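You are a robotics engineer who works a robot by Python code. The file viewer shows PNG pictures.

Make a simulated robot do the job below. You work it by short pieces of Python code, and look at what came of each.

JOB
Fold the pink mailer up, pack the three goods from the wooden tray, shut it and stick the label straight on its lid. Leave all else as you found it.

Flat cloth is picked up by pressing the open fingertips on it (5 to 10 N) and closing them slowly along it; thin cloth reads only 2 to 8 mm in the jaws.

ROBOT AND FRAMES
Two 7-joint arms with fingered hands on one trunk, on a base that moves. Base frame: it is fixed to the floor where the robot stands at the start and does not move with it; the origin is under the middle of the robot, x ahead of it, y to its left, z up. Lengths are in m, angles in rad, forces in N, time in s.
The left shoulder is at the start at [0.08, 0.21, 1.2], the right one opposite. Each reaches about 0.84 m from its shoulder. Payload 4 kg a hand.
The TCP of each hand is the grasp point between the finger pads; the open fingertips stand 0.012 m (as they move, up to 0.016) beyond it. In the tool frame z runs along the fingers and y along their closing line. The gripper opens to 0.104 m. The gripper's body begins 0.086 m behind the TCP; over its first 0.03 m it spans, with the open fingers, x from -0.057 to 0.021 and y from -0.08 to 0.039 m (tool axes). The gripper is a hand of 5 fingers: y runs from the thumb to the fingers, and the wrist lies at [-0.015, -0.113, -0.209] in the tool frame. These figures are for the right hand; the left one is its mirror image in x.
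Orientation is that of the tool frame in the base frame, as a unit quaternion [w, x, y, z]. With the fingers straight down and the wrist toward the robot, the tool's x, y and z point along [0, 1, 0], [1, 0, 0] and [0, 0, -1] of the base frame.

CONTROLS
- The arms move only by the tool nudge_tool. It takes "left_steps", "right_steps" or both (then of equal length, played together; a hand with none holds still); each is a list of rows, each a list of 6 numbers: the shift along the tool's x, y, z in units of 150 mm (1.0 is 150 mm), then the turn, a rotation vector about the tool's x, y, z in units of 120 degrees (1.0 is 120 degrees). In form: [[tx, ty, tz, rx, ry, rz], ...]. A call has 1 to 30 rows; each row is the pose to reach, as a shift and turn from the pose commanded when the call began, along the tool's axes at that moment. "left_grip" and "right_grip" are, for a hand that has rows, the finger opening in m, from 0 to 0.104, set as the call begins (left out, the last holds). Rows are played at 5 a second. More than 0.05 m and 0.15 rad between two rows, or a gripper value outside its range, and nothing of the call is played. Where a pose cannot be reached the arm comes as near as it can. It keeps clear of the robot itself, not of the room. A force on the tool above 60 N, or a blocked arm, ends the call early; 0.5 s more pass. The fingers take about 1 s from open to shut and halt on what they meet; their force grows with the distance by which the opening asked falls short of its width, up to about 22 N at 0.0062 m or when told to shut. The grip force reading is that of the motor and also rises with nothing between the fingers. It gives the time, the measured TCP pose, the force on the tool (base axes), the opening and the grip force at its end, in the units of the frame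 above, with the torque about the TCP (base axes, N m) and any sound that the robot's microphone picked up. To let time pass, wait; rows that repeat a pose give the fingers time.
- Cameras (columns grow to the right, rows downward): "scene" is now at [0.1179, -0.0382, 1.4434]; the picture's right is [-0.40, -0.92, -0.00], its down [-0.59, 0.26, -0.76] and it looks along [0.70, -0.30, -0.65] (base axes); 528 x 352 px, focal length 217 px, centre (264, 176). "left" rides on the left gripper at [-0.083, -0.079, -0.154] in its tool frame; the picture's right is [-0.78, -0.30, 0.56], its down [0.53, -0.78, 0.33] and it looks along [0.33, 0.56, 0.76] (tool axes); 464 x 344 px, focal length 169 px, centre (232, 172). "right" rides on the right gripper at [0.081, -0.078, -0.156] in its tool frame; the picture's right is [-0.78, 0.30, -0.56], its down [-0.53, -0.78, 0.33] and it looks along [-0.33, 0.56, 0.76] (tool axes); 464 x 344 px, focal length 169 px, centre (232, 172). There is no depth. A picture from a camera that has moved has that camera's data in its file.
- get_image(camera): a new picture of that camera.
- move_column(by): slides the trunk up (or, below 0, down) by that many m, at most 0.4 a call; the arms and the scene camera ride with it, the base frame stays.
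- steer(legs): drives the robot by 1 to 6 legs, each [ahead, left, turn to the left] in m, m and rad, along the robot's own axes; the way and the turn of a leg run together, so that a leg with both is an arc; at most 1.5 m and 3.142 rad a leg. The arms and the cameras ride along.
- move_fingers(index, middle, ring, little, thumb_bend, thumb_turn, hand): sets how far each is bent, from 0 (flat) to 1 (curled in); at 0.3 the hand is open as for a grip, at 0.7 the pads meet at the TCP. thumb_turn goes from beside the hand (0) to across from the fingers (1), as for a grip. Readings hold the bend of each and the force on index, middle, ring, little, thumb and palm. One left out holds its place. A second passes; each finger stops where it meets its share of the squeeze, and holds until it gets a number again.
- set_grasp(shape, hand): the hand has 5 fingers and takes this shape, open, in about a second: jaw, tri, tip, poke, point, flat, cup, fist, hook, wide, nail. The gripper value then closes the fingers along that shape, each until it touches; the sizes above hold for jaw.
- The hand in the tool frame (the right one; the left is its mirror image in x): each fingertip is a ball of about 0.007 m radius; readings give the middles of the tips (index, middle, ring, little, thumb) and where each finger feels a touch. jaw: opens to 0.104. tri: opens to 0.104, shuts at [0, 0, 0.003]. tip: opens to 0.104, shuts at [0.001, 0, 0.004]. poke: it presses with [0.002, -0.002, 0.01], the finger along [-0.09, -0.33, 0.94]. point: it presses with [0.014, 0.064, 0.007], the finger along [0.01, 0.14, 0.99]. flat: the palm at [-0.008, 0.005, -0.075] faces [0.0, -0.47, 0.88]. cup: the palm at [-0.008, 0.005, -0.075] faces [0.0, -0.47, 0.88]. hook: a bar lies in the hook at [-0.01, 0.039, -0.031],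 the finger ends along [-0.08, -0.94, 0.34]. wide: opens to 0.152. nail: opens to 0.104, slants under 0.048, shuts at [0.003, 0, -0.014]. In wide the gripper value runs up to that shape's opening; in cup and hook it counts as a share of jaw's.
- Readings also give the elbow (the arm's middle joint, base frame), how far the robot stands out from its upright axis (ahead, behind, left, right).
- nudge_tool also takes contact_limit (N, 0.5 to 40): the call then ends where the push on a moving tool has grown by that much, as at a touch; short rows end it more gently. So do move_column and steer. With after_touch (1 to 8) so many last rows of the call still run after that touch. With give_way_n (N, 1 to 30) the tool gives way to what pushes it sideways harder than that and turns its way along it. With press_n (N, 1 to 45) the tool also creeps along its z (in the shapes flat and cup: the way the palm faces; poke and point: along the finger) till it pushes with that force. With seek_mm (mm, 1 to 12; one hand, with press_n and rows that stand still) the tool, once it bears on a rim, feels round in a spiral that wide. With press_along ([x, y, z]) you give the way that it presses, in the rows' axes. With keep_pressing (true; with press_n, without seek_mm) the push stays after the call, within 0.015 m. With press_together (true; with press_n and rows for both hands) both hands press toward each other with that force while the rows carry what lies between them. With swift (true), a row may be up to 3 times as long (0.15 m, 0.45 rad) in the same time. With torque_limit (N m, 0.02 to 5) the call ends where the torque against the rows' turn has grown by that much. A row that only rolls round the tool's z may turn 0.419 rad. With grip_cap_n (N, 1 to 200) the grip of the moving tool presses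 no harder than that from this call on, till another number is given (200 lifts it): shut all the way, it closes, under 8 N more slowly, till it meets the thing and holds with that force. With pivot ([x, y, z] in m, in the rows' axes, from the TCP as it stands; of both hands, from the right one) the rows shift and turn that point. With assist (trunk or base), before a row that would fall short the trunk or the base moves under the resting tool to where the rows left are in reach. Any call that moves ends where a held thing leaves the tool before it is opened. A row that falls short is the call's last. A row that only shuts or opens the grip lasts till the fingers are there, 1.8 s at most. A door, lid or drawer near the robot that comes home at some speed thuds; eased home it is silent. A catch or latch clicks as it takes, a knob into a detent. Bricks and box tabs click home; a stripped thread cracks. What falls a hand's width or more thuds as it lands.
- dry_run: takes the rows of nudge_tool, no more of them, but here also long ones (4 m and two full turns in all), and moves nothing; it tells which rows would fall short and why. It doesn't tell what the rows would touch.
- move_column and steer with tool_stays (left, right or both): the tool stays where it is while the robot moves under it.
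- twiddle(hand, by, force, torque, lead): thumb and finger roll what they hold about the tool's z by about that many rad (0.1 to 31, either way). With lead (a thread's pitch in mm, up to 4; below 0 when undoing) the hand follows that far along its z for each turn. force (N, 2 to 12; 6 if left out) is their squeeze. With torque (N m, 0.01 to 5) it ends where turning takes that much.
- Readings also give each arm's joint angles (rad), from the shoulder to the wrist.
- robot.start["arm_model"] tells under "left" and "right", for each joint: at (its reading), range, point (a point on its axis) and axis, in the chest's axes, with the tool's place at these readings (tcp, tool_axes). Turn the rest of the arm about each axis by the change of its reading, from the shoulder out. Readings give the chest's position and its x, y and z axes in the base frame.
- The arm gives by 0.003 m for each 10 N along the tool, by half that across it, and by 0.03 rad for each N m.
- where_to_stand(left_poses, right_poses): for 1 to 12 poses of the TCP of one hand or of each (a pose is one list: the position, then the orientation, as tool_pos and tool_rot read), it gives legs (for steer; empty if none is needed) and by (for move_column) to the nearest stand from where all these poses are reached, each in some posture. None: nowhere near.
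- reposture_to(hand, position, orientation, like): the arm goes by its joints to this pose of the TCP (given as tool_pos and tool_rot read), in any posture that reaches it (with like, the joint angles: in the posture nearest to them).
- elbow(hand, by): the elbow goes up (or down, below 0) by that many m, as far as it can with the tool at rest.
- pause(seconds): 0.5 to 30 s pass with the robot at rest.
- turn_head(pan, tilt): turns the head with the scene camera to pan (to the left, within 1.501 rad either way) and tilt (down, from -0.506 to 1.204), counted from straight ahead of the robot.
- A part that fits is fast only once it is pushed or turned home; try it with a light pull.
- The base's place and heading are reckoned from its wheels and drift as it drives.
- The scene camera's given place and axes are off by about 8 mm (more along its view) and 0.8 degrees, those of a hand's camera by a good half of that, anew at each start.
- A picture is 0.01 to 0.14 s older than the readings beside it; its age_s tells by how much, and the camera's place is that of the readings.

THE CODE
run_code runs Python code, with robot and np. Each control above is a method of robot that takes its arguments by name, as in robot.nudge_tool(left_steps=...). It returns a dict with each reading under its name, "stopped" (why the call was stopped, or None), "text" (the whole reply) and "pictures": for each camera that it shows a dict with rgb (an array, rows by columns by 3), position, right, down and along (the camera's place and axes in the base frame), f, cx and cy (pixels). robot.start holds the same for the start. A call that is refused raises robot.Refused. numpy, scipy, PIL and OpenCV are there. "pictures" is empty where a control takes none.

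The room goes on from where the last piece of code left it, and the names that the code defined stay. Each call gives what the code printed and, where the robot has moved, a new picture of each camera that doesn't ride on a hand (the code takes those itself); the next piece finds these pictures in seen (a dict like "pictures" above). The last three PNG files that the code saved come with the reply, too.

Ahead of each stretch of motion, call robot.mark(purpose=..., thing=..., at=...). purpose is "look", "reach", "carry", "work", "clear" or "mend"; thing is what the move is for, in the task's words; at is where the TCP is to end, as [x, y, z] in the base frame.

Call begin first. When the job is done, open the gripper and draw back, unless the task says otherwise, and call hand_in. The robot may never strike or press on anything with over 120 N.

Request:
begin()

```text
The code runs in /workdir/runs/start0.
clock: 0.0
left_tool_pos: [0.4819, -0.0365, 0.945]
left_tool_rot: [-0.001, 0.707, 0.707, 0.001]
left_ft_force: [-0.1, -0.2, 0.7]
left_wrist_torque: [0.01, 0.02, -0.02]
left_finger_gap: 0.1037
left_finger_force: 0.1
left_shape: jaw
left_bend: [0.3, 0.3, 0.3, 0.3, 0.3, 0.97]
left_finger forces: [0.0, 0.0, 0.0, 0.0, 0.0, 0.0]
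left_fingertips: [[-0.0062, 0.058, 0.0031], [0.0112, 0.0598, 0.0034], [0.0274, 0.0596, 0.0004], [0.0424, 0.0567, -0.0187], [0.0, -0.059, 0.002]]
left_joint angles: [-0.555, 0.618, -0.164, 1.679, -0.318, -1.77, 0.565]
left_elbow: [0.2159, 0.1309, 0.944]
right_tool_pos: [0.3312, -0.3412, 0.9423]
right_tool_rot: [-0.001, 0.707, 0.707, -0.001]
right_ft_force: [0.2, -0.2, -0.1]
right_wrist_torque: [0.0, 0.01, 0.0]
right_finger_gap: 0.1036
right_finger_force: 0.1
right_shape: jaw
right_bend: [0.3, 0.3, 0.3, 0.3, 0.3, 0.97]
right_finger forces: [0.0, 0.0, 0.0, 0.0, 0.1, 0.0]
right_fingertips: [[0.0052, 0.0576, 0.0029], [-0.0116, 0.0587, 0.0037], [-0.0281, 0.0583, 0.0003], [-0.0427, 0.0571, -0.0185], [-0.0001, -0.0592, 0.0021]]
right_joint angles: [0.67, 0.192, 0.159, 2.311, 0.476, -1.988, -0.524]
right_elbow: [0.1127, -0.2314, 0.9015]
trunk travel left (down, up): [-0.575, 0.265]
robot x, y, heading: [0.0008, -0.0013, -0.0]
stands out: [0.558, 0.27, 0.298, 0.406]
chest position: [0.0016, -0.0004, 1.1995]
chest axes: [[1.0, 0.0, -0.0019], [0.0, 1.0, 0.0009], [0.0019, -0.0009, 1.0]]
head pan, tilt: [-0.408, 0.703]
at 0 s; pictures: scene
```

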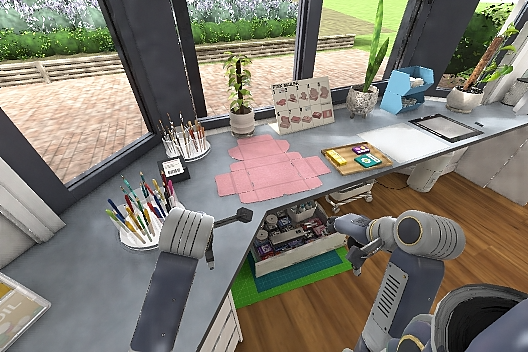

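```python
import numpy as np, json
from PIL import Image
s=robot.start
print(s.keys())
print(s['text'] if 'text' in s else '')
print(s['arm_model'])
p=s['pictures']['scene']
print({k:v for k,v in p.items() if k!='rgb'})
im=Image.fromarray(p['rgb'])
im.resize((1584,1056),Image.LANCZOS).save('s0.png')
im.crop((200,60,400,220)).resize((1400,1120),Image.LANCZOS).save('s0c.png')
print([m for m in dir(robot) if not m.startswith('_')])
```

```text
dict_keys(['stopped', 'text', 'clock', 'left_tool_pos', 'left_tool_rot', 'left_ft_force', 'left_wrist_torque', 'left_finger_gap', 'left_finger_force', 'left_shape', 'left_bend', 'left_finger forces', 'left_fingertips', 'left_joint angles', 'left_elbow', 'right_tool_pos', 'right_tool_rot', 'right_ft_force', 'right_wrist_torque', 'right_finger_gap', 'right_finger_force', 'right_shape', 'right_bend', 'right_finger forces', 'right_fingertips', 'right_joint angles', 'right_elbow', 'trunk travel left (down, up)', 'robot x, y, heading', 'stands out', 'chest position', 'chest axes', 'head pan, tilt', 'pictures', 'arm_model'])
clock: 0.0
left_tool_pos: [0.4819, -0.0365, 0.945]
left_tool_rot: [-0.001, 0.707, 0.707, 0.001]
left_ft_force: [-0.1, -0.2, 0.7]
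left_wrist_torque: [0.01, 0.02, -0.02]
left_finger_gap: 0.1037
left_finger_force: 0.1
left_shape: jaw
left_bend: [0.3, 0.3, 0.3, 0.3, 0.3, 0.97]
left_finger forces: [0.0, 0.0, 0.0, 0.0, 0.0, 0.0]
left_fingertips: [[-0.0062, 0.058, 0.0031], [0.0112, 0.0598, 0.0034], [0.0274, 0.0596, 0.0004], [0.0424, 0.0567, -0.0187], [0.0, -0.059, 0.002]]
left_joint angles: [-0.555, 0.618, -0.164, 1.679, -0.318, -1.77, 0.565]
left_elbow: [0.2159, 0.1309, 0.944]
right_tool_pos: [0.3312, -0.3412, 0.9423]
right_tool_rot: [-0.001, 0.707, 0.707, -0.001]
right_ft_force: [0.2, -0.2, -0.1]
right_wrist_torque: [0.0, 0.01, 0.0]
right_finger_gap: 0.1036
right_finger_force: 0.1
right_shape: jaw
right_bend: [0.3, 0.3, 0.3, 0.3, 0.3, 0.97]
right_finger forces: [0.0, 0.0, 0.0, 0.0, 0.1, 0.0]
right_fingertips: [[0.0052, 0.0576, 0.0029], [-0.0116, 0.0587, 0.0037], [-0.0281, 0.0583, 0.0003], [-0.0427, 0.0571, -0.0185], [-0.0001, -0.0592, 0.0021]]
right_joint angles: [0.67, 0.192, 0.159, 2.311, 0.476, -1.988, -0.524]
right_elbow: [0.1127, -0.2314, 0.9015]
trunk travel left (down, up): [-0.575, 0.265]
robot x, y, heading: [0.0008, -0.0013, -0.0]
stands out: [0.558, 0.27, 0.298, 0.406]
chest position: [0.0016, -0.0004, 1.1995]
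chest axes: [[1.0, 0.0, -0.0019], [0.0, 1.0, 0.0009], [0.0019, -0.0009, 1.0]]
head pan, tilt: [-0.408, 0.703]
{'left': {'at': [-0.55449, 0.61767, -0.16424, 1.67988, -0.31713, -1.77064, 0.56636], 'range': [[-1.8675, 1.8675], [-1.15192, 2.16421], [-2.56563, 2.56563], [0.03491, 2.56563], [-2.86234, 2.86234], [-2.00713, 2.00713], [-3.00197, 3.00197]], 'point': [[0.0776, 0.2112, 0.07], [0.0777, 0.2111, 0.0001], [0.1222, 0.1836, -0.0732], [0.214, 0.1307, -0.2556], [0.2546, 0.0875, -0.1775], [0.3646, -0.0196, -0.0432], [0.4069, -0.0197, -0.099]], 'axis': [[-0.0019, 0.0009, 1.0], [-0.5265, -0.8502, -0.0002], [-0.4939, 0.3057, 0.814], [-0.6325, -0.7687, -0.0952], [-0.5393, 0.5253, -0.6582], [-0.4276, -0.8442, -0.3233], [-0.604, 0.0007, 0.797]], 'slides': [False, False, False, False, False, False, False], 'tcp': [0.4787, -0.0348, -0.2521], 'tool_axes': [[0.0, 1.0, -0.0008], [1.0, 0.0, 0.0027], [0.0027, -0.0008, -1.0]]}, 'right': {'at': [0.67038, 0.19146, 0.15952, 2.31064, 0.47578, -1.98845, -0.5236], 'range': [[-1.8675, 1.8675], [-1.15192, 2.16421], [-2.56563, 2.56563], [0.03491, 2.56563], [-2.86234, 2.86234], [-2.00713, 2.00713], [-3.00197, 3.00197]], 'point': [[0.0776, -0.2088, 0.0704], [0.0777, -0.2089, 0.0004], [0.0913, -0.2196, -0.0879], [0.1098, -0.2301, -0.2978], [0.1357, -0.2624, -0.2088], [0.2145, -0.3554, -0.0453], [0.2567, -0.3555, -0.1011]], 'axis': [[0.0019, -0.0009, -1.0], [-0.6213, -0.7836, -0.0005], [0.151, -0.1192, -0.9813], [-0.7355, -0.6768, -0.031], [0.386, -0.4562, 0.8018], [-0.3988, -0.8662, -0.3009], [0.6038, -0.0011, -0.7971]], 'slides': [False, False, False, False, False, False, False], 'tcp': [0.3285, -0.3407, -0.2542], 'tool_axes': [[0.0003, 1.0, -0.0012], [1.0, -0.0003, 0.0025], [0.0025, -0.0012, -1.0]]}}
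{'position': array([ 0.1179, -0.0382,  1.4434]), 'right': array([-3.977e-01, -9.175e-01, -1.000e-04]), 'down': array([-0.595 ,  0.258 , -0.7612]), 'along': array([ 0.6984, -0.3027, -0.6485]), 'f': 216.9, 'cx': 264.0, 'cy': 176.0, 'age_s': 0.114}
['Refused', 'start']
at 0 s; pictures: s0.png, s0c.png
```

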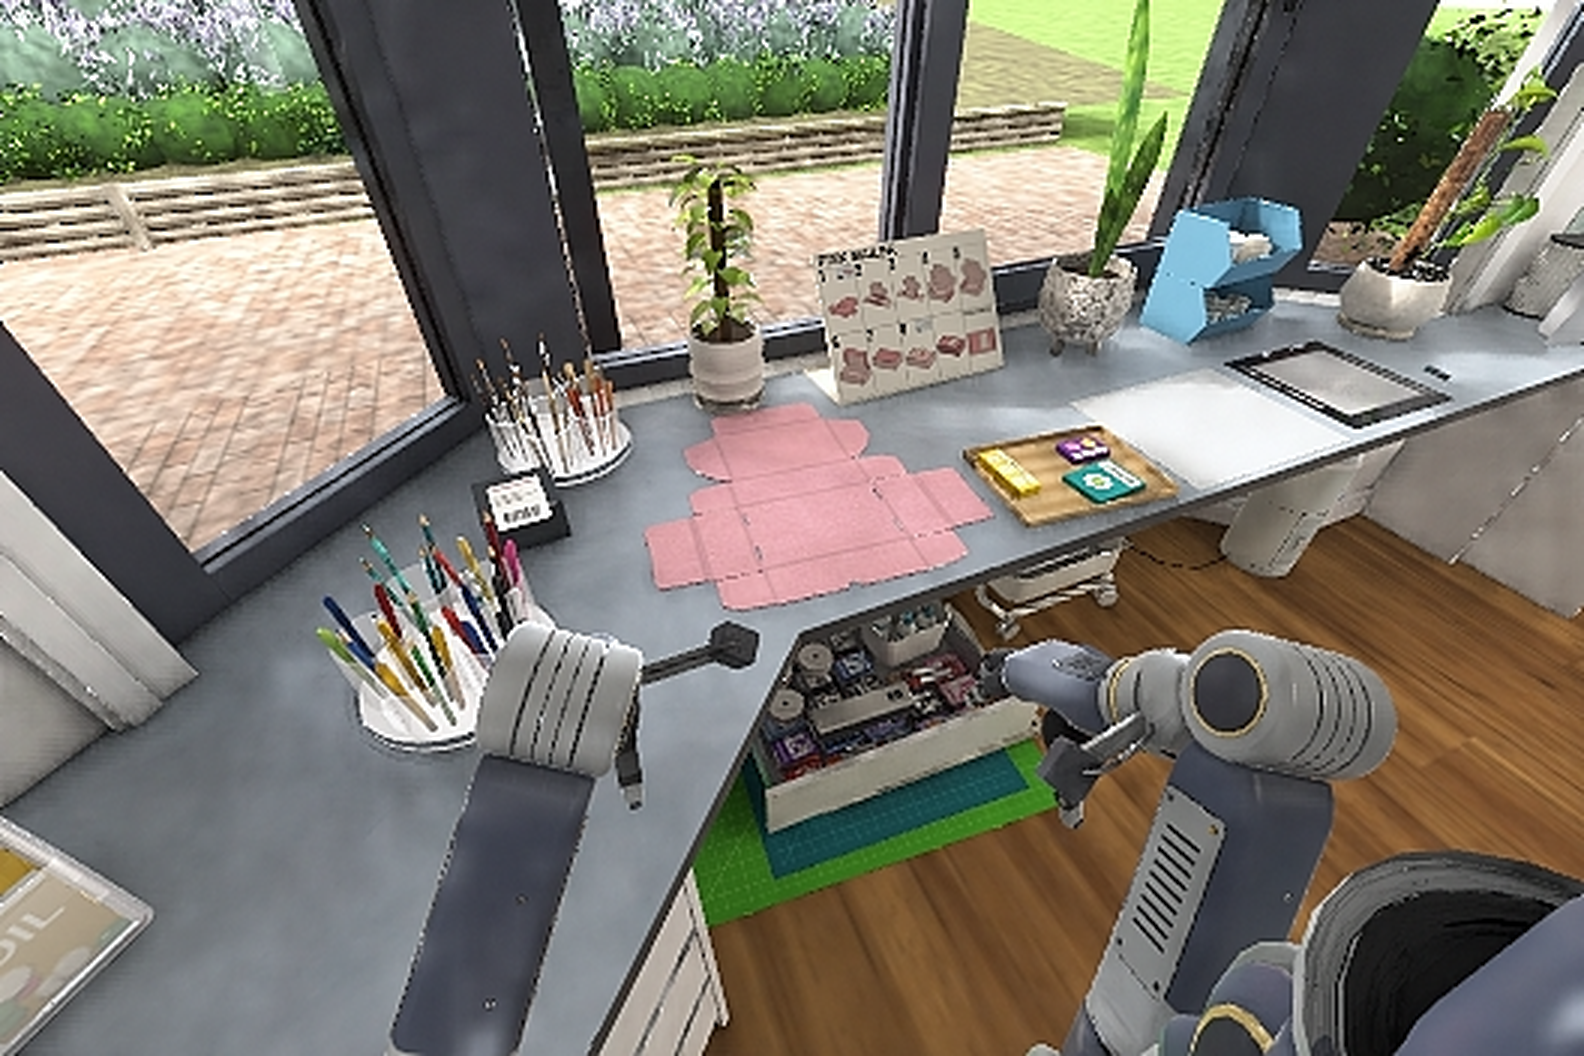

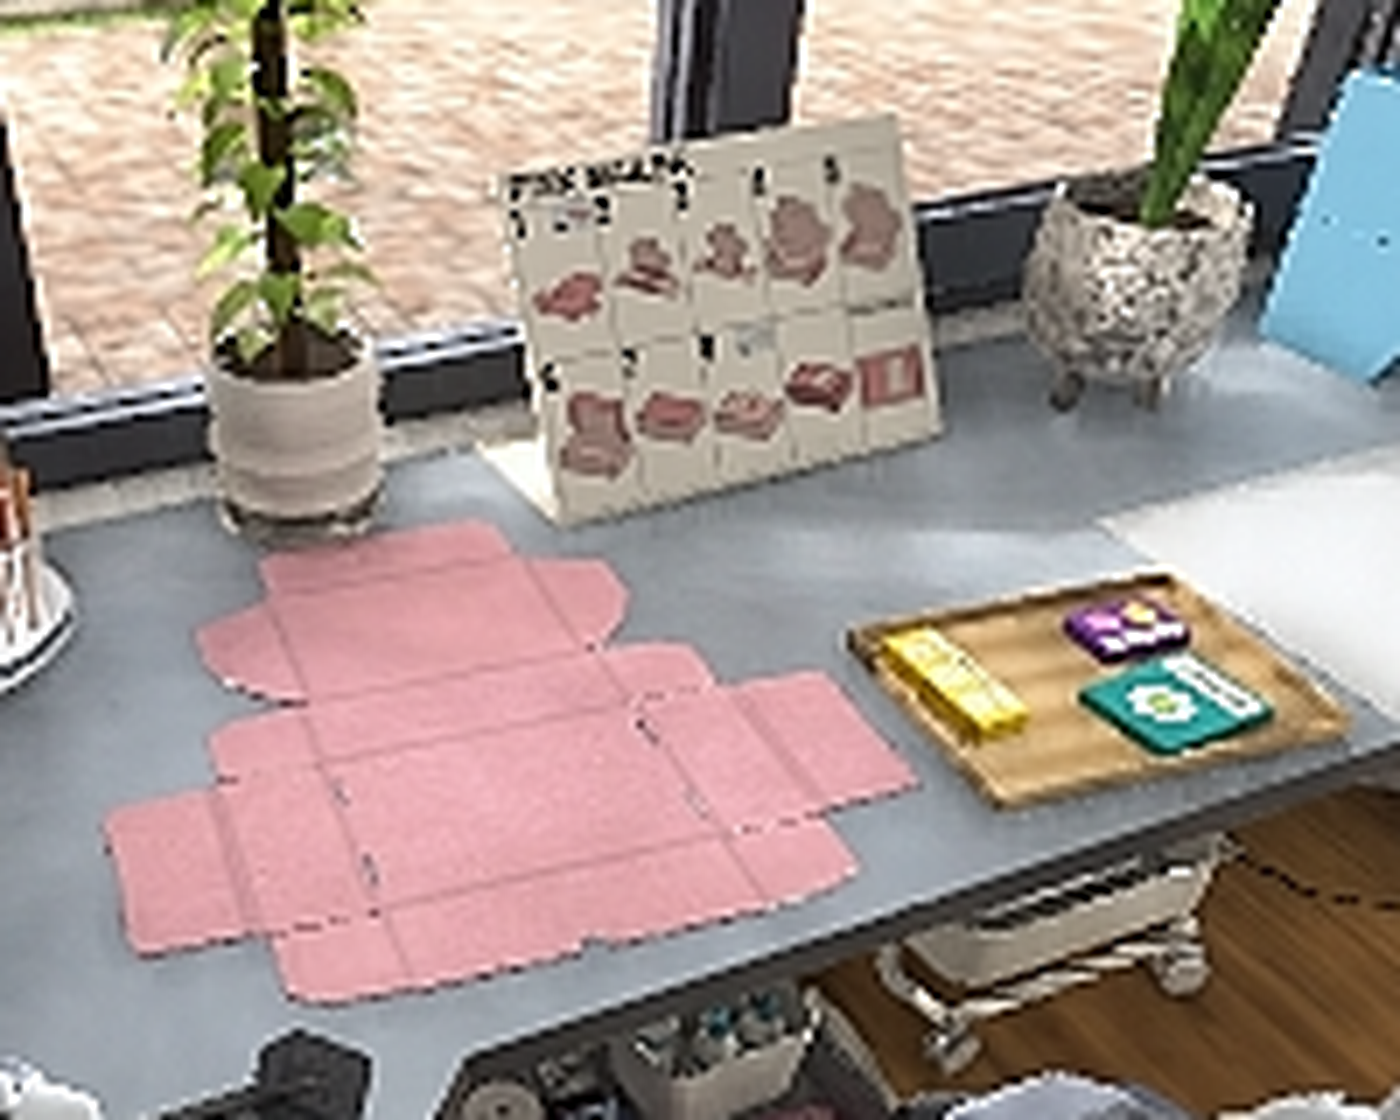

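```python
def gi(c):
    r=robot.get_image(camera=c)
    return r['pictures'][c]
def save(p,name,sc=3,crop=None):
    im=Image.fromarray(p['rgb'])
    if crop: im=im.crop(crop)
    im.resize((int(im.width*sc),int(im.height*sc)),Image.LANCZOS).save(name)
L0=gi('left');R0=gi('right');S0=gi('scene')
save(L0,'l0.png');save(R0,'r0.png')
for p in (L0,R0,S0): print({k:v for k,v in p.items() if k!='rgb'})
```

```text
{'position': array([ 0.4056, -0.1208,  1.1005]), 'right': array([-0.2963, -0.7751, -0.5582]), 'down': array([-0.7763,  0.5358, -0.332 ]), 'along': array([ 0.5564,  0.335 , -0.7604]), 'f': 168.8, 'cx': 232.0, 'cy': 172.0, 'age_s': 0.117}
{'position': array([ 0.2542, -0.2612,  1.0993]), 'right': array([ 0.296 , -0.7765,  0.5564]), 'down': array([-0.7777, -0.5341, -0.3316]), 'along': array([ 0.5546, -0.3345, -0.7619]), 'f': 168.8, 'cx': 232.0, 'cy': 172.0, 'age_s': 0.115}
{'position': array([ 0.1179, -0.0382,  1.4434]), 'right': array([-3.977e-01, -9.175e-01, -1.000e-04]), 'down': array([-0.595 ,  0.258 , -0.7612]), 'along': array([ 0.6984, -0.3027, -0.6485]), 'f': 216.9, 'cx': 264.0, 'cy': 176.0, 'age_s': 0.114}
at 0 s; pictures: l0.png, r0.png
```

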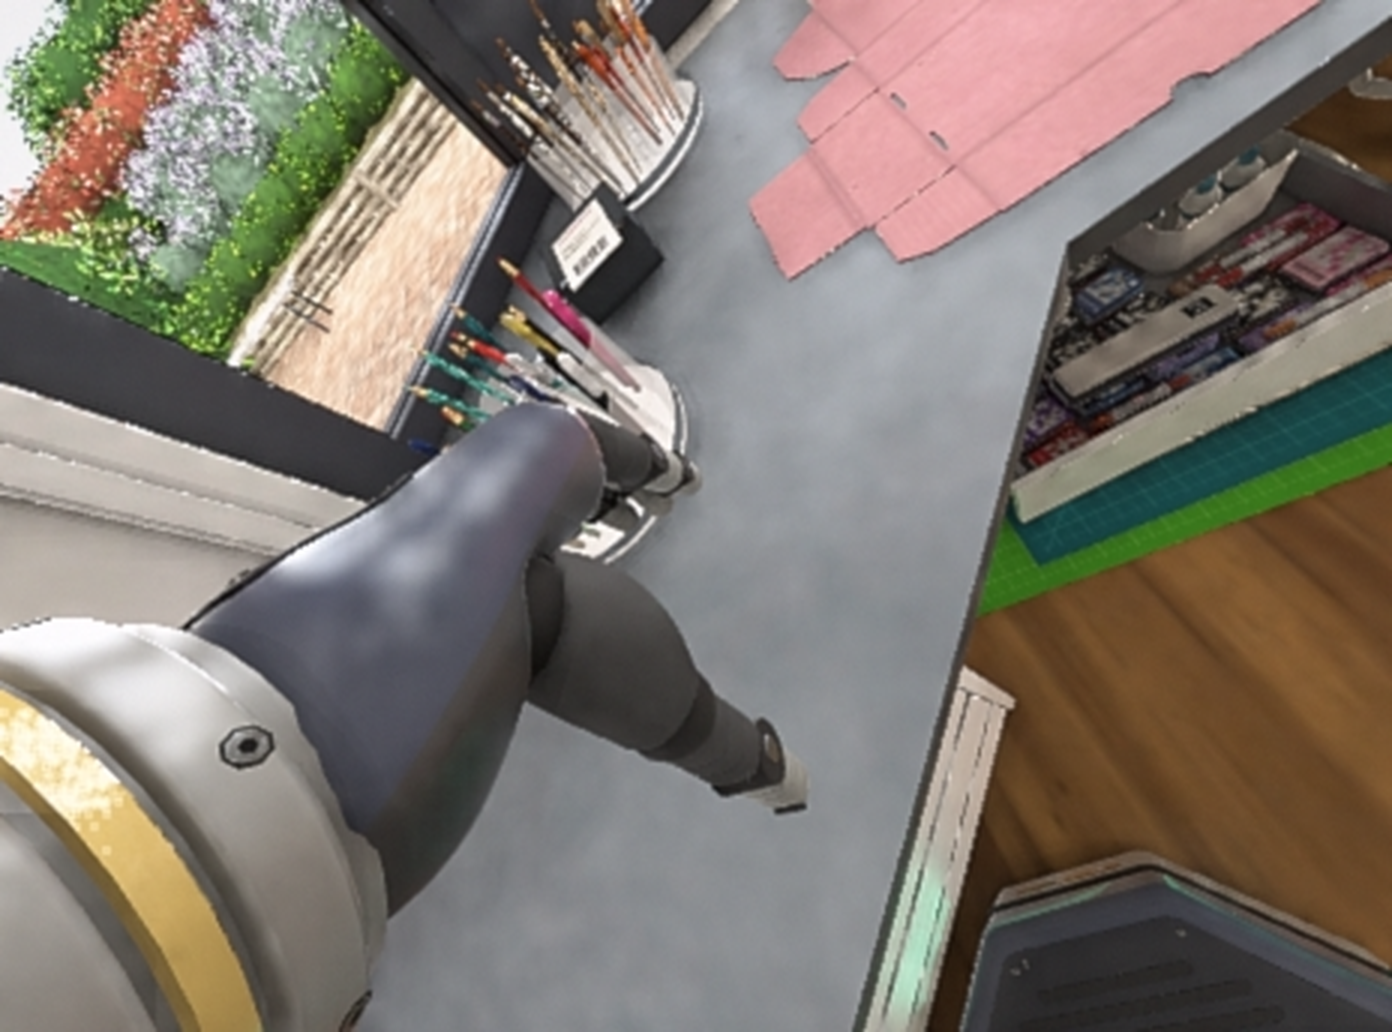

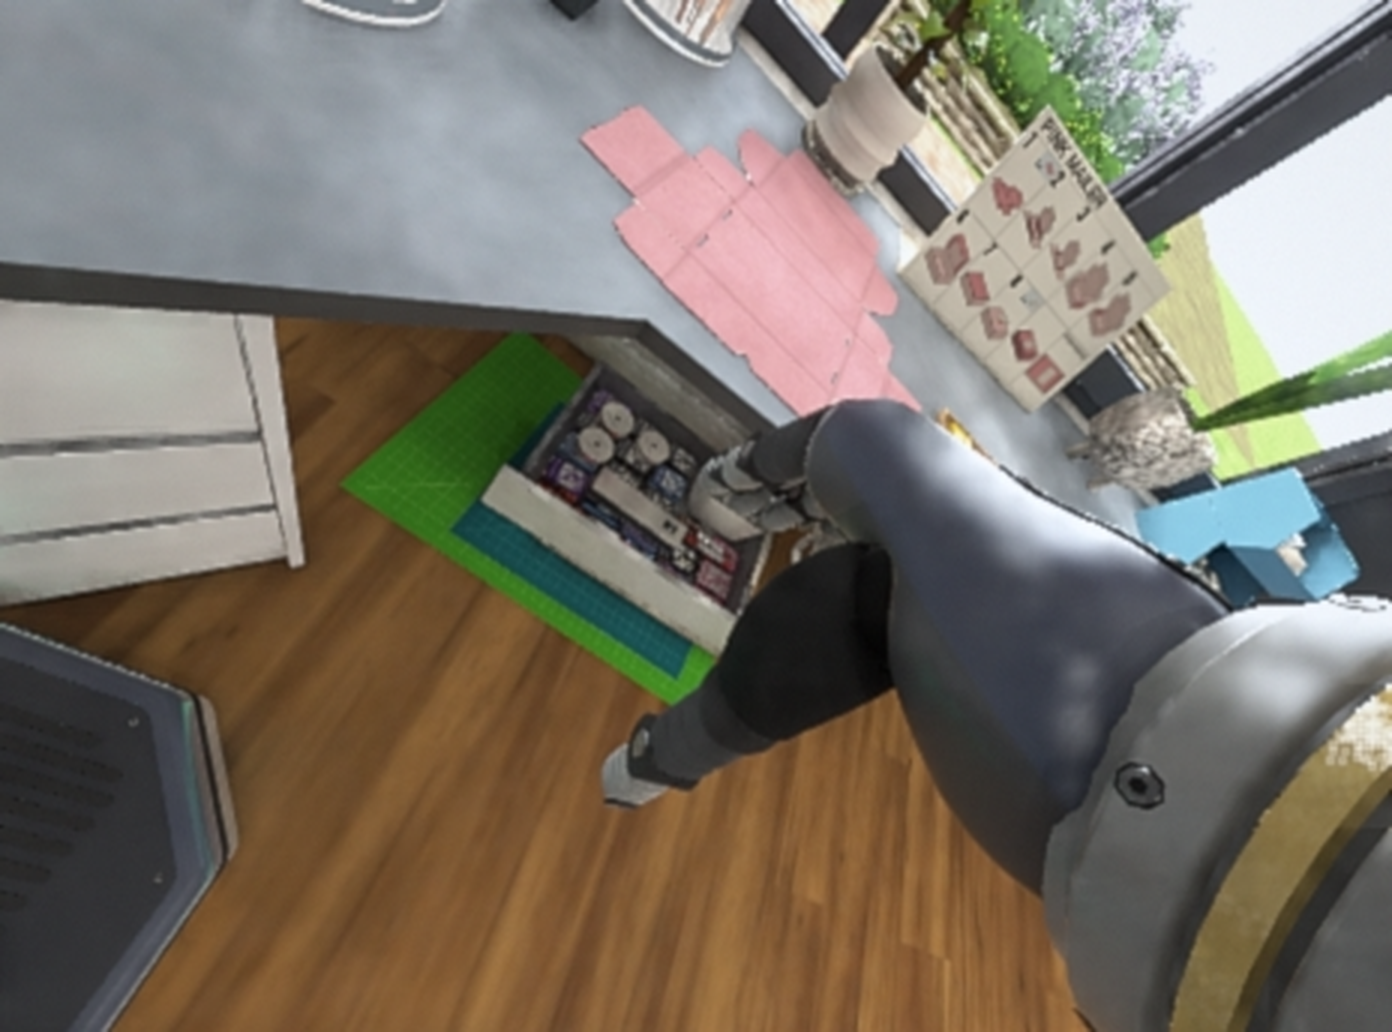

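```python
def ray(p,u,v):
    d=p['along']+p['right']*(u-p['cx'])/p['f']+p['down']*(v-p['cy'])/p['f']
    return np.array(p['position']),d/np.linalg.norm(d)
def tri(obs):
    A=np.zeros((3,3));b=np.zeros(3)
    for p,u,v in obs:
        o,d=ray(p,u,v);M=np.eye(3)-np.outer(d,d);A+=M;b+=M@o
    x=np.linalg.solve(A,b)
    res=[np.linalg.norm(np.cross(x-ray(*o)[0],ray(*o)[1])) for o in obs]
    return x,np.round(res,4)
def onz(p,u,v,z):
    o,d=ray(p,u,v);return o+d*(z-o[2])/d[2]
def proj(p,X):
    X=np.asarray(X,float)-p['position']
    z=X@p['along'];return np.stack([p['cx']+p['f']*(X@p['right'])/z,p['cy']+p['f']*(X@p['down'])/z],-1)
np.set_printoptions(precision=4,suppress=True)
for s_,l_,r_ in [((800,632),(1070,242),(645,320)),((645,528),(750,205),(638,106)),((657,588),(790,278),(582,137)),((759,553),(939,140),(702,241)),((746,518),(899,100),(729,214))]:
    print(tri([(S0,s_[0]/3,s_[1]/3),(L0,l_[0]/3,l_[1]/3),(R0,r_[0]/3,r_[1]/3)]))
import cv2
def ortho(p,z,x0,x1,y0,y1,res=0.001,name=None,grid=0.05):
    xs=np.arange(x1,x0,-res);ys=np.arange(y1,y0,-res)
    X,Y=np.meshgrid(xs,ys,indexing='ij')
    P=np.stack([X,Y,np.full_like(X,z)],-1)
    uv=proj(p,P).astype(np.float32)-0.5
    im=cv2.remap(np.ascontiguousarray(p['rgb']),uv[...,0],uv[...,1],cv2.INTER_CUBIC)
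    if grid:
        ov=im.copy()
        for g in np.arange(np.ceil(x0/grid)*grid,x1,grid):
            r=int(round((x1-g)/res));cv2.line(ov,(0,r),(im.shape[1],r),(255,255,0),1);cv2.putText(im,'%.2f'%g,(2,r-2),0,0.45,(255,0,0),1);cv2.putText(ov,'%.2f'%g,(2,r-2),0,0.45,(255,0,0),1)
        for g in np.arange(np.ceil(y0/grid)*grid,y1,grid):
            c=int(round((y1-g)/res));cv2.line(ov,(c,0),(c,im.shape[0]),(255,255,0),1);cv2.putText(im,'%.2f'%g,(c+2,12),0,0.45,(255,0,0),1);cv2.putText(ov,'%.2f'%g,(c+2,12),0,0.45,(255,0,0),1)
        im=cv2.addWeighted(im,0.7,ov,0.3,0)
    if name: Image.fromarray(im).save(name)
    return im
```

```text
(array([ 0.6423, -0.283 ,  0.7777]), array([0.0094, 0.0098, 0.0024]))
(array([ 0.9444, -0.1498,  0.7659]), array([0.0118, 0.0126, 0.001 ]))
(array([ 0.8079, -0.136 ,  0.7671]), array([0.0148, 0.0136, 0.0016]))
(array([ 0.8009, -0.2886,  0.7816]), array([0.0094, 0.0087, 0.0036]))
(array([ 0.8851, -0.2995,  0.7802]), array([0.009 , 0.0074, 0.0027]))
at 0 s; pictures: none, as the robot has not moved
```

```python
ortho(S0,0.77,0.2,1.5,-1.2,0.4,res=0.00125,name='o.png',grid=0.1)
save(S0,'c1.png',14,(268,72,338,138))
save(R0,'c2.png',12,(295,30,395,140))
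```

```text
at 0 s; pictures: o.png, c1.png, c2.png
```

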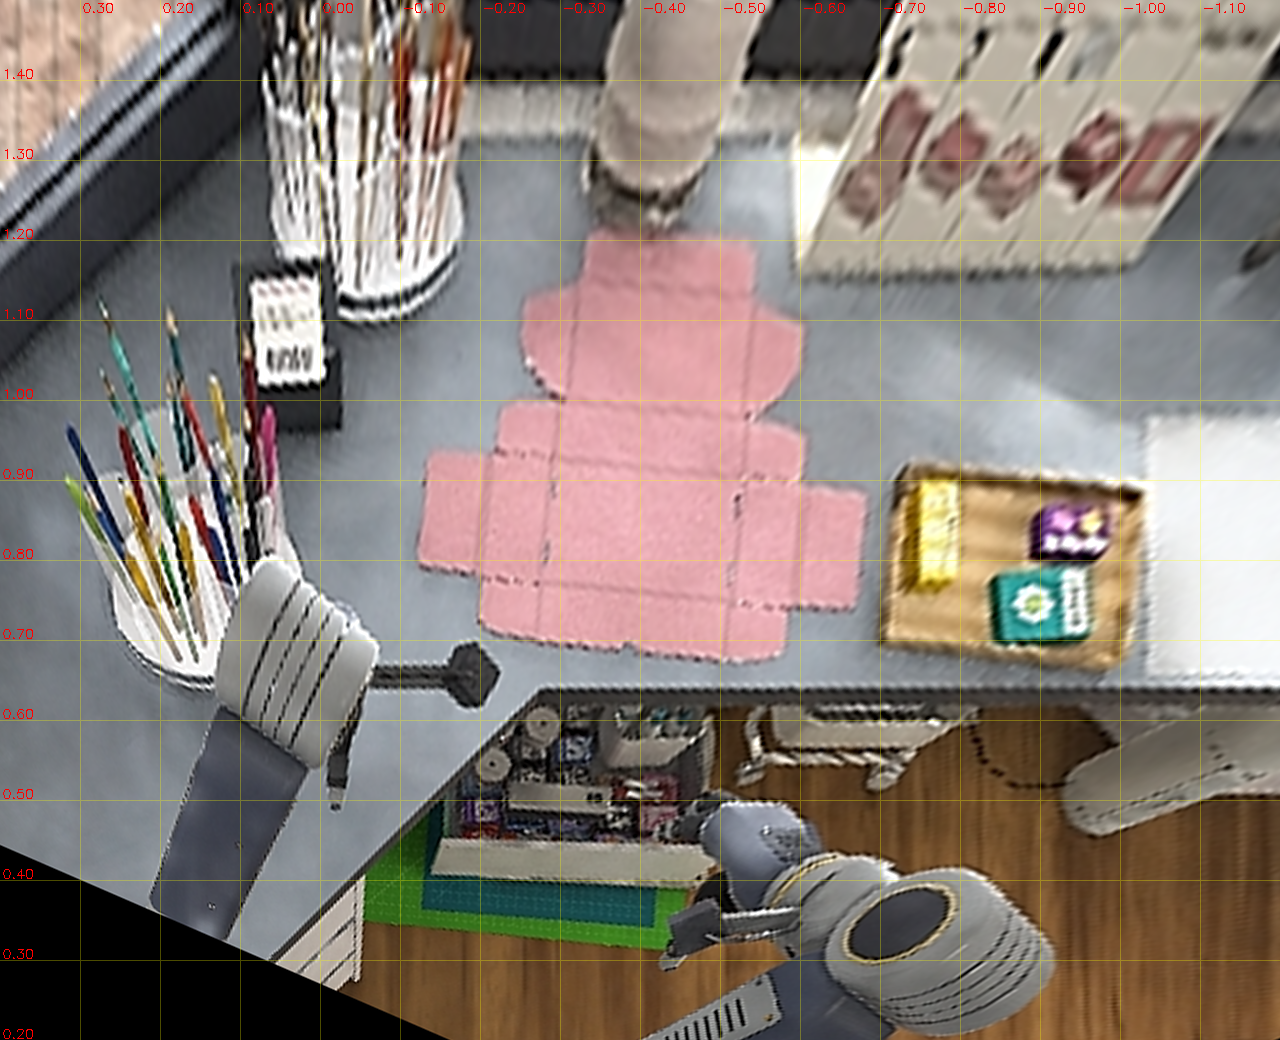

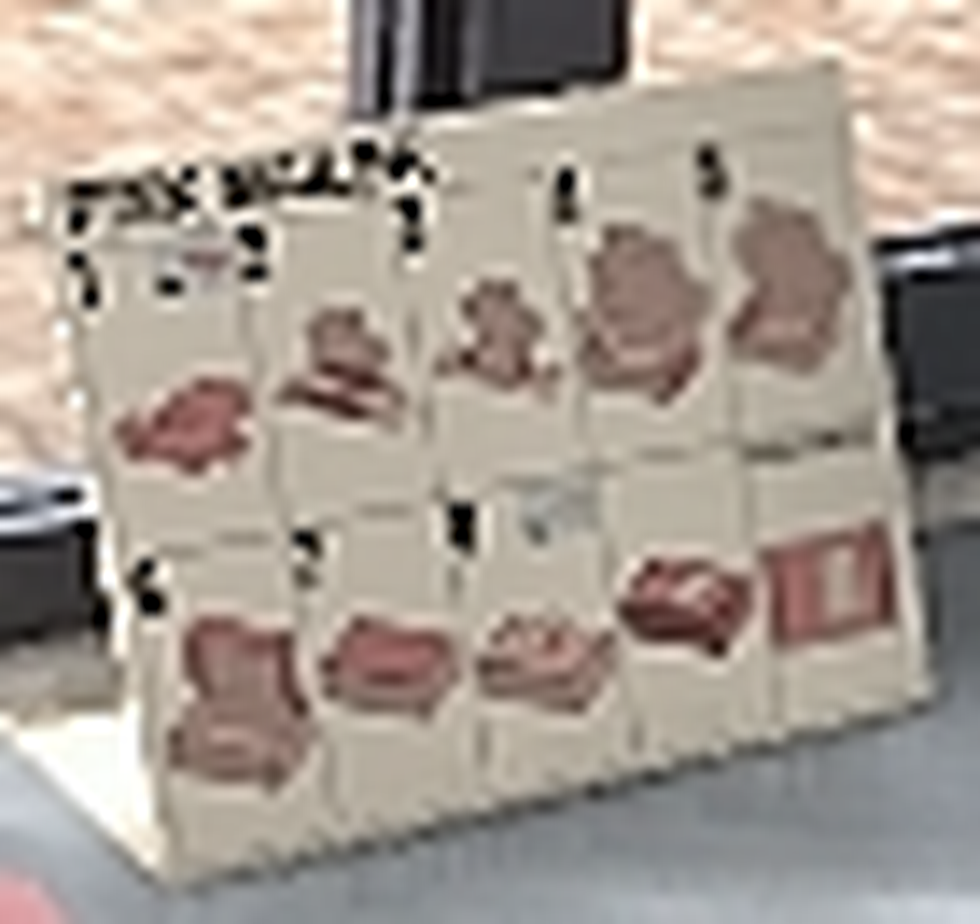

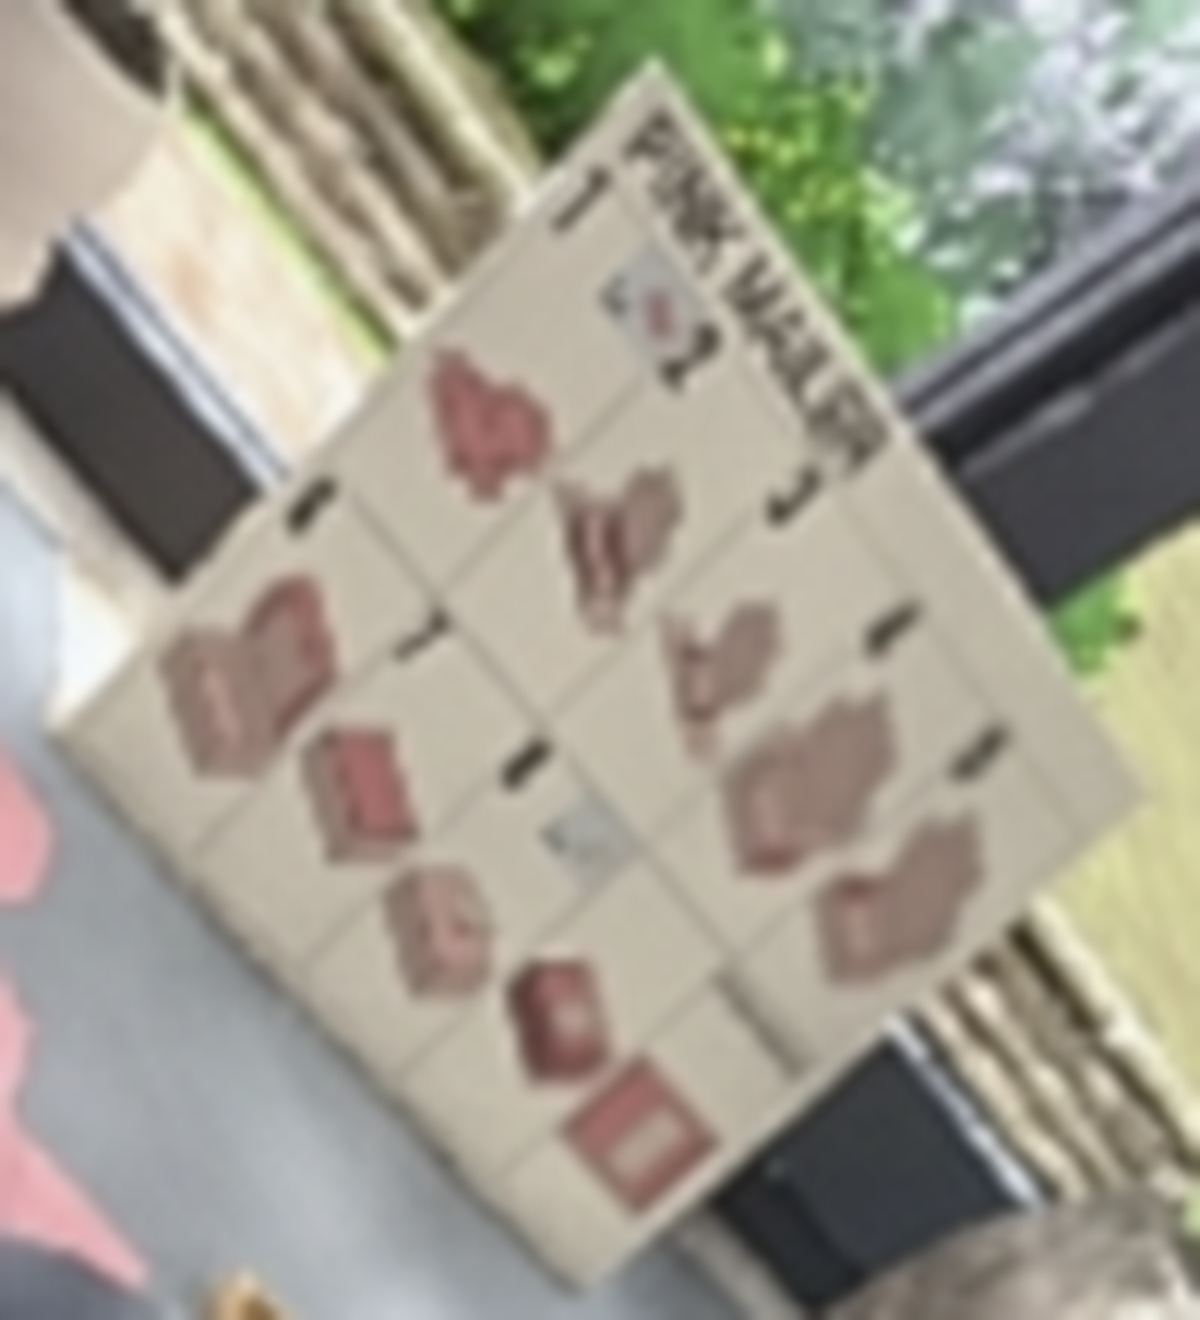

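```python
ortho(S0,0.0,0.0,1.6,-1.2,0.4,res=0.0016,name='o.png',grid=0.1)
ortho(R0,0.0,-0.2,1.4,-1.2,0.4,res=0.0016,name='o2.png',grid=0.1)
ortho(L0,0.0,-0.2,1.4,-1.2,0.4,res=0.0016,name='o3.png',grid=0.1)
```

```text
at 0 s; pictures: o.png, o2.png, o3.png
```

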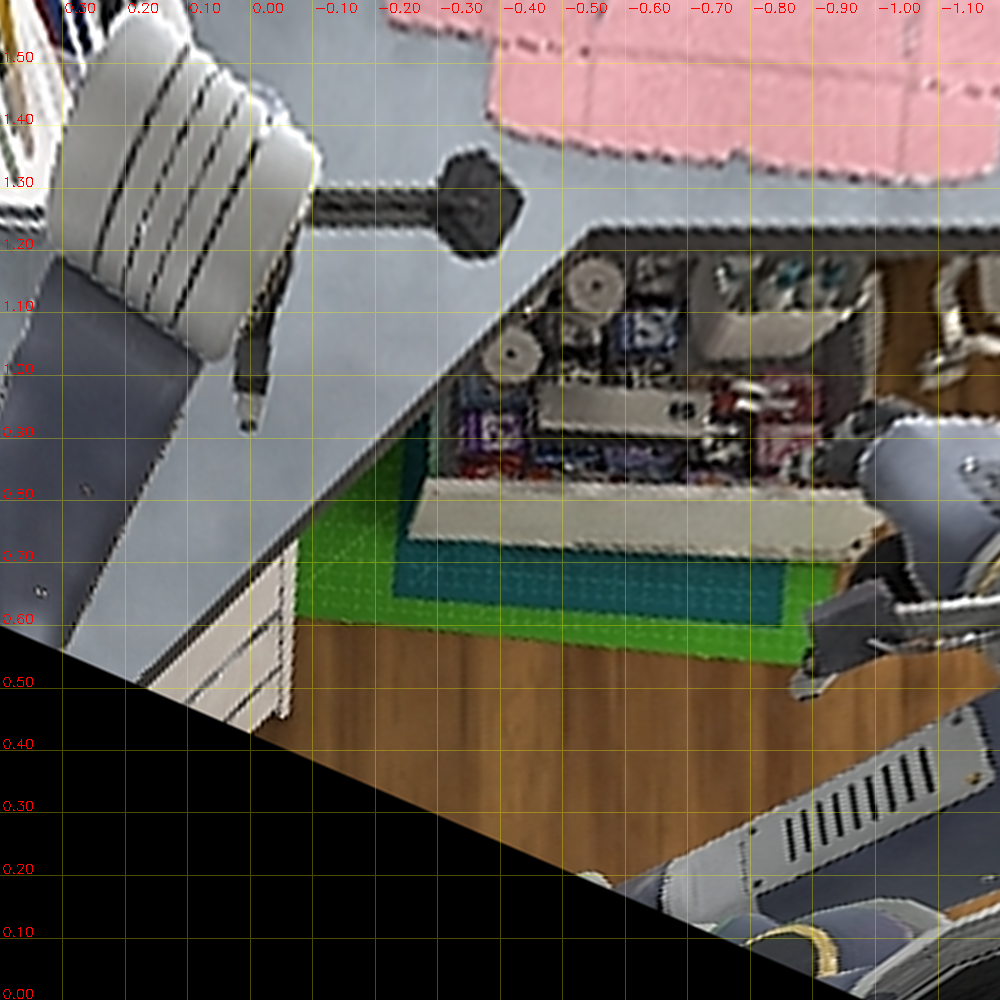

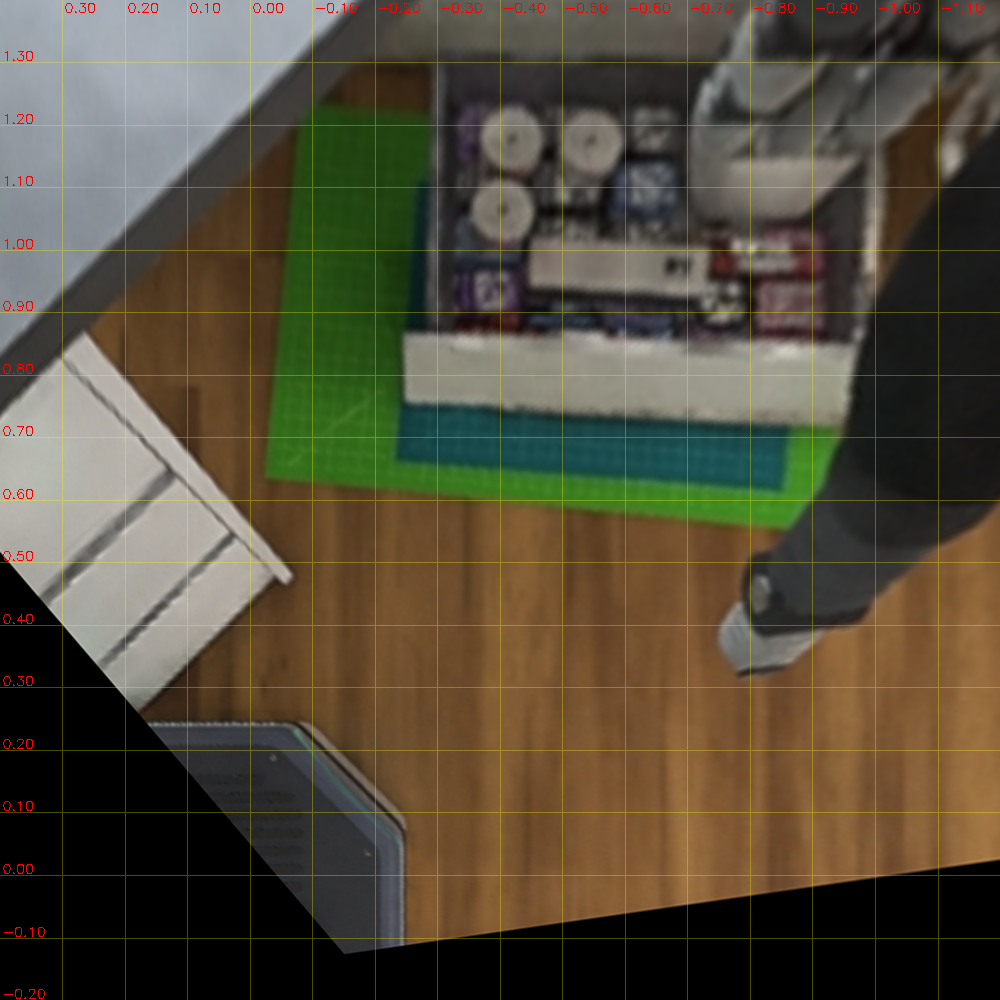

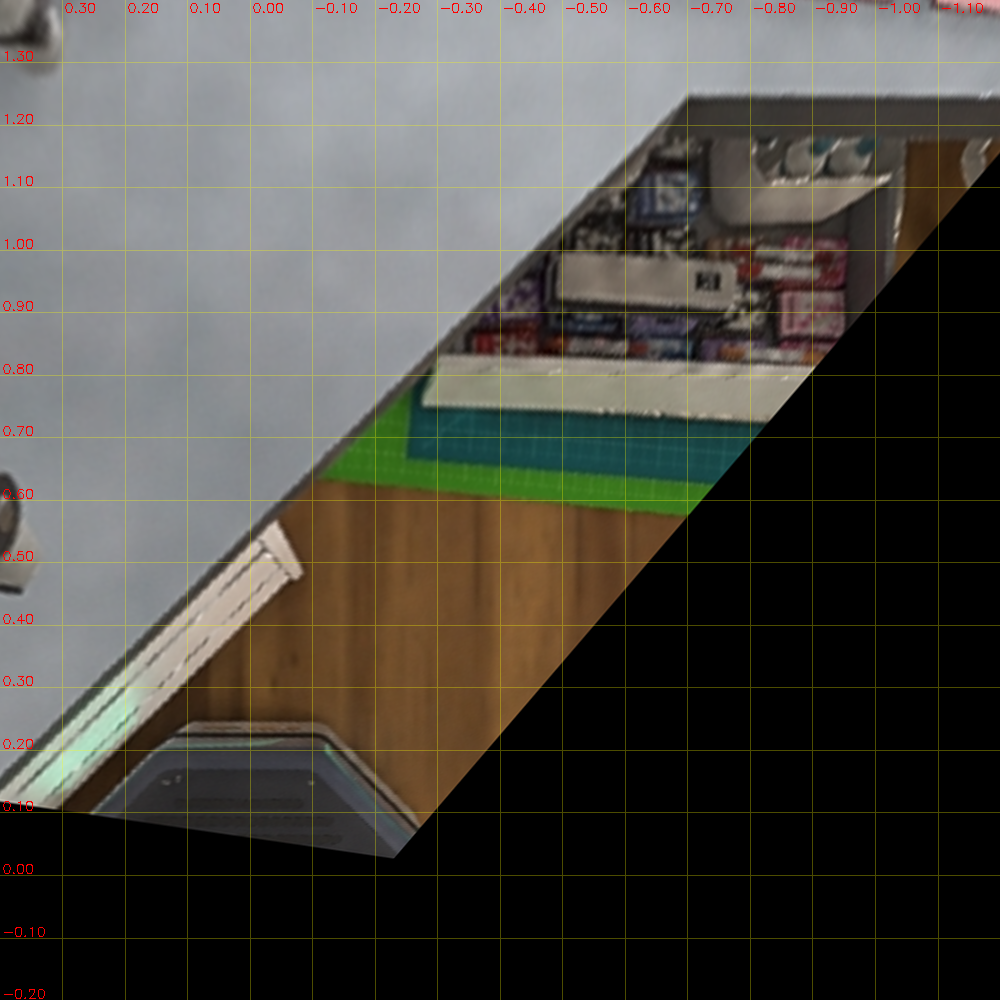

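```python
from scipy.spatial.transform import Rotation as Rot, Slerp
def q2R(q): return Rot.from_quat([q[1],q[2],q[3],q[0]]).as_matrix()
def R2q(R):
    q=Rot.from_matrix(R).as_quat();return [q[3],q[0],q[1],q[2]]
def Rz(a): return Rot.from_euler('z',a).as_matrix()
def Rx(a): return Rot.from_euler('x',a).as_matrix()
def Ry(a): return Rot.from_euler('y',a).as_matrix()
D=np.pi/180
ST={'r':robot.start}
th=-0.08;tx,ty=0.285,-0.385
al=Rz(-th/2)[:2,:2]@np.array([tx,ty])*(th/2)/np.sin(th/2)
robot.mark(purpose='reach',thing='pink mailer',at=[0.76,-0.46,0.945])
r=robot.steer(legs=[[float(al[0]),float(al[1]),th]])
print(r['text'])
r=robot.turn_head(pan=0.0,tilt=0.85)
ST['r']=r
print(r['text'])
S1=gi('scene');L1=gi('left');R1=gi('right')
save(S1,'s.png');save(L1,'l.png');save(R1,'r.png')
```

```text
clock: 2.9
left_tool_pos: [0.7512, -0.4536, 0.9453]
left_tool_rot: [0.0, 0.734, 0.679, 0.0]
left_ft_force: [-0.2, 0.5, 0.3]
left_wrist_torque: [0.02, -0.01, -0.02]
left_finger_gap: 0.1037
left_finger_force: 0.2
left_shape: jaw
left_bend: [0.3, 0.3, 0.3, 0.3, 0.3, 0.97]
left_finger forces: [0.0, 0.1, 0.0, 0.0, 0.0, 0.0]
left_fingertips: [[-0.0062, 0.058, 0.0031], [0.0112, 0.0598, 0.0034], [0.0274, 0.0596, 0.0004], [0.0424, 0.0567, -0.0187], [0.0, -0.059, 0.002]]
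left_joint angles: [-0.553, 0.616, -0.164, 1.682, -0.318, -1.773, 0.565]
left_elbow: [0.4993, -0.2676, 0.9441]
right_tool_pos: [0.5769, -0.7484, 0.9445]
right_tool_rot: [0.0, 0.734, 0.679, 0.0]
right_ft_force: [0.2, -0.1, 0.6]
right_wrist_torque: [-0.02, 0.02, -0.02]
right_finger_gap: 0.1036
right_finger_force: 0.0
right_shape: jaw
right_bend: [0.3, 0.3, 0.3, 0.3, 0.3, 0.97]
right_finger forces: [0.1, 0.0, 0.1, 0.0, 0.1, 0.1]
right_fingertips: [[0.0052, 0.0576, 0.0029], [-0.0116, 0.0587, 0.0037], [-0.0281, 0.0583, 0.0003], [-0.0427, 0.0571, -0.0185], [-0.0001, -0.0592, 0.0021]]
right_joint angles: [0.67, 0.19, 0.161, 2.313, 0.476, -1.991, -0.522]
right_elbow: [0.3673, -0.6223, 0.8989]
trunk travel left (down, up): [-0.575, 0.265]
robot x, y, heading: [0.2717, -0.3833, -0.077]
stands out: [0.557, 0.27, 0.299, 0.404]
chest position: [0.2747, -0.3813, 1.1989]
chest axes: [[0.997, -0.0773, -0.0011], [0.0773, 0.997, -0.0003], [0.0011, 0.0003, 1.0]]
head pan, tilt: [-0.408, 0.703]
clock: 4.2
left_tool_pos: [0.7516, -0.4559, 0.9449]
left_tool_rot: [-0.001, 0.734, 0.679, 0.0]
left_ft_force: [0.0, -0.5, -0.3]
left_wrist_torque: [0.02, 0.0, -0.03]
left_finger_gap: 0.1037
left_finger_force: 0.1
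left_shape: jaw
left_bend: [0.3, 0.3, 0.3, 0.3, 0.3, 0.97]
left_finger forces: [0.0, 0.0, 0.0, 0.0, 0.0, 0.1]
left_fingertips: [[-0.0062, 0.058, 0.0031], [0.0112, 0.0598, 0.0034], [0.0274, 0.0596, 0.0004], [0.0424, 0.0567, -0.0187], [0.0, -0.059, 0.002]]
left_joint angles: [-0.553, 0.616, -0.164, 1.681, -0.318, -1.77, 0.565]
left_elbow: [0.4993, -0.2676, 0.9441]
right_tool_pos: [0.5767, -0.7477, 0.9424]
right_tool_rot: [-0.001, 0.735, 0.678, 0.001]
right_ft_force: [-0.3, 0.1, 0.4]
right_wrist_torque: [-0.02, -0.03, -0.01]
right_finger_gap: 0.1036
right_finger_force: 0.1
right_shape: jaw
right_bend: [0.3, 0.3, 0.3, 0.3, 0.3, 0.97]
right_finger forces: [0.1, 0.0, 0.0, 0.0, 0.0, 0.0]
right_fingertips: [[0.0052, 0.0576, 0.0029], [-0.0116, 0.0587, 0.0037], [-0.0281, 0.0583, 0.0003], [-0.0427, 0.0571, -0.0185], [-0.0001, -0.0592, 0.0021]]
right_joint angles: [0.67, 0.19, 0.159, 2.313, 0.476, -1.99, -0.524]
right_elbow: [0.3673, -0.6223, 0.8989]
trunk travel left (down, up): [-0.575, 0.265]
robot x, y, heading: [0.2718, -0.3834, -0.077]
stands out: [0.558, 0.27, 0.298, 0.405]
chest position: [0.2755, -0.383, 1.2001]
chest axes: [[0.997, -0.0774, -0.0019], [0.0774, 0.997, 0.0009], [0.0018, -0.0011, 1.0]]
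head pan, tilt: [0.002, 0.85]
at 4 s; pictures: scene, s.png, l.png, r.png
```

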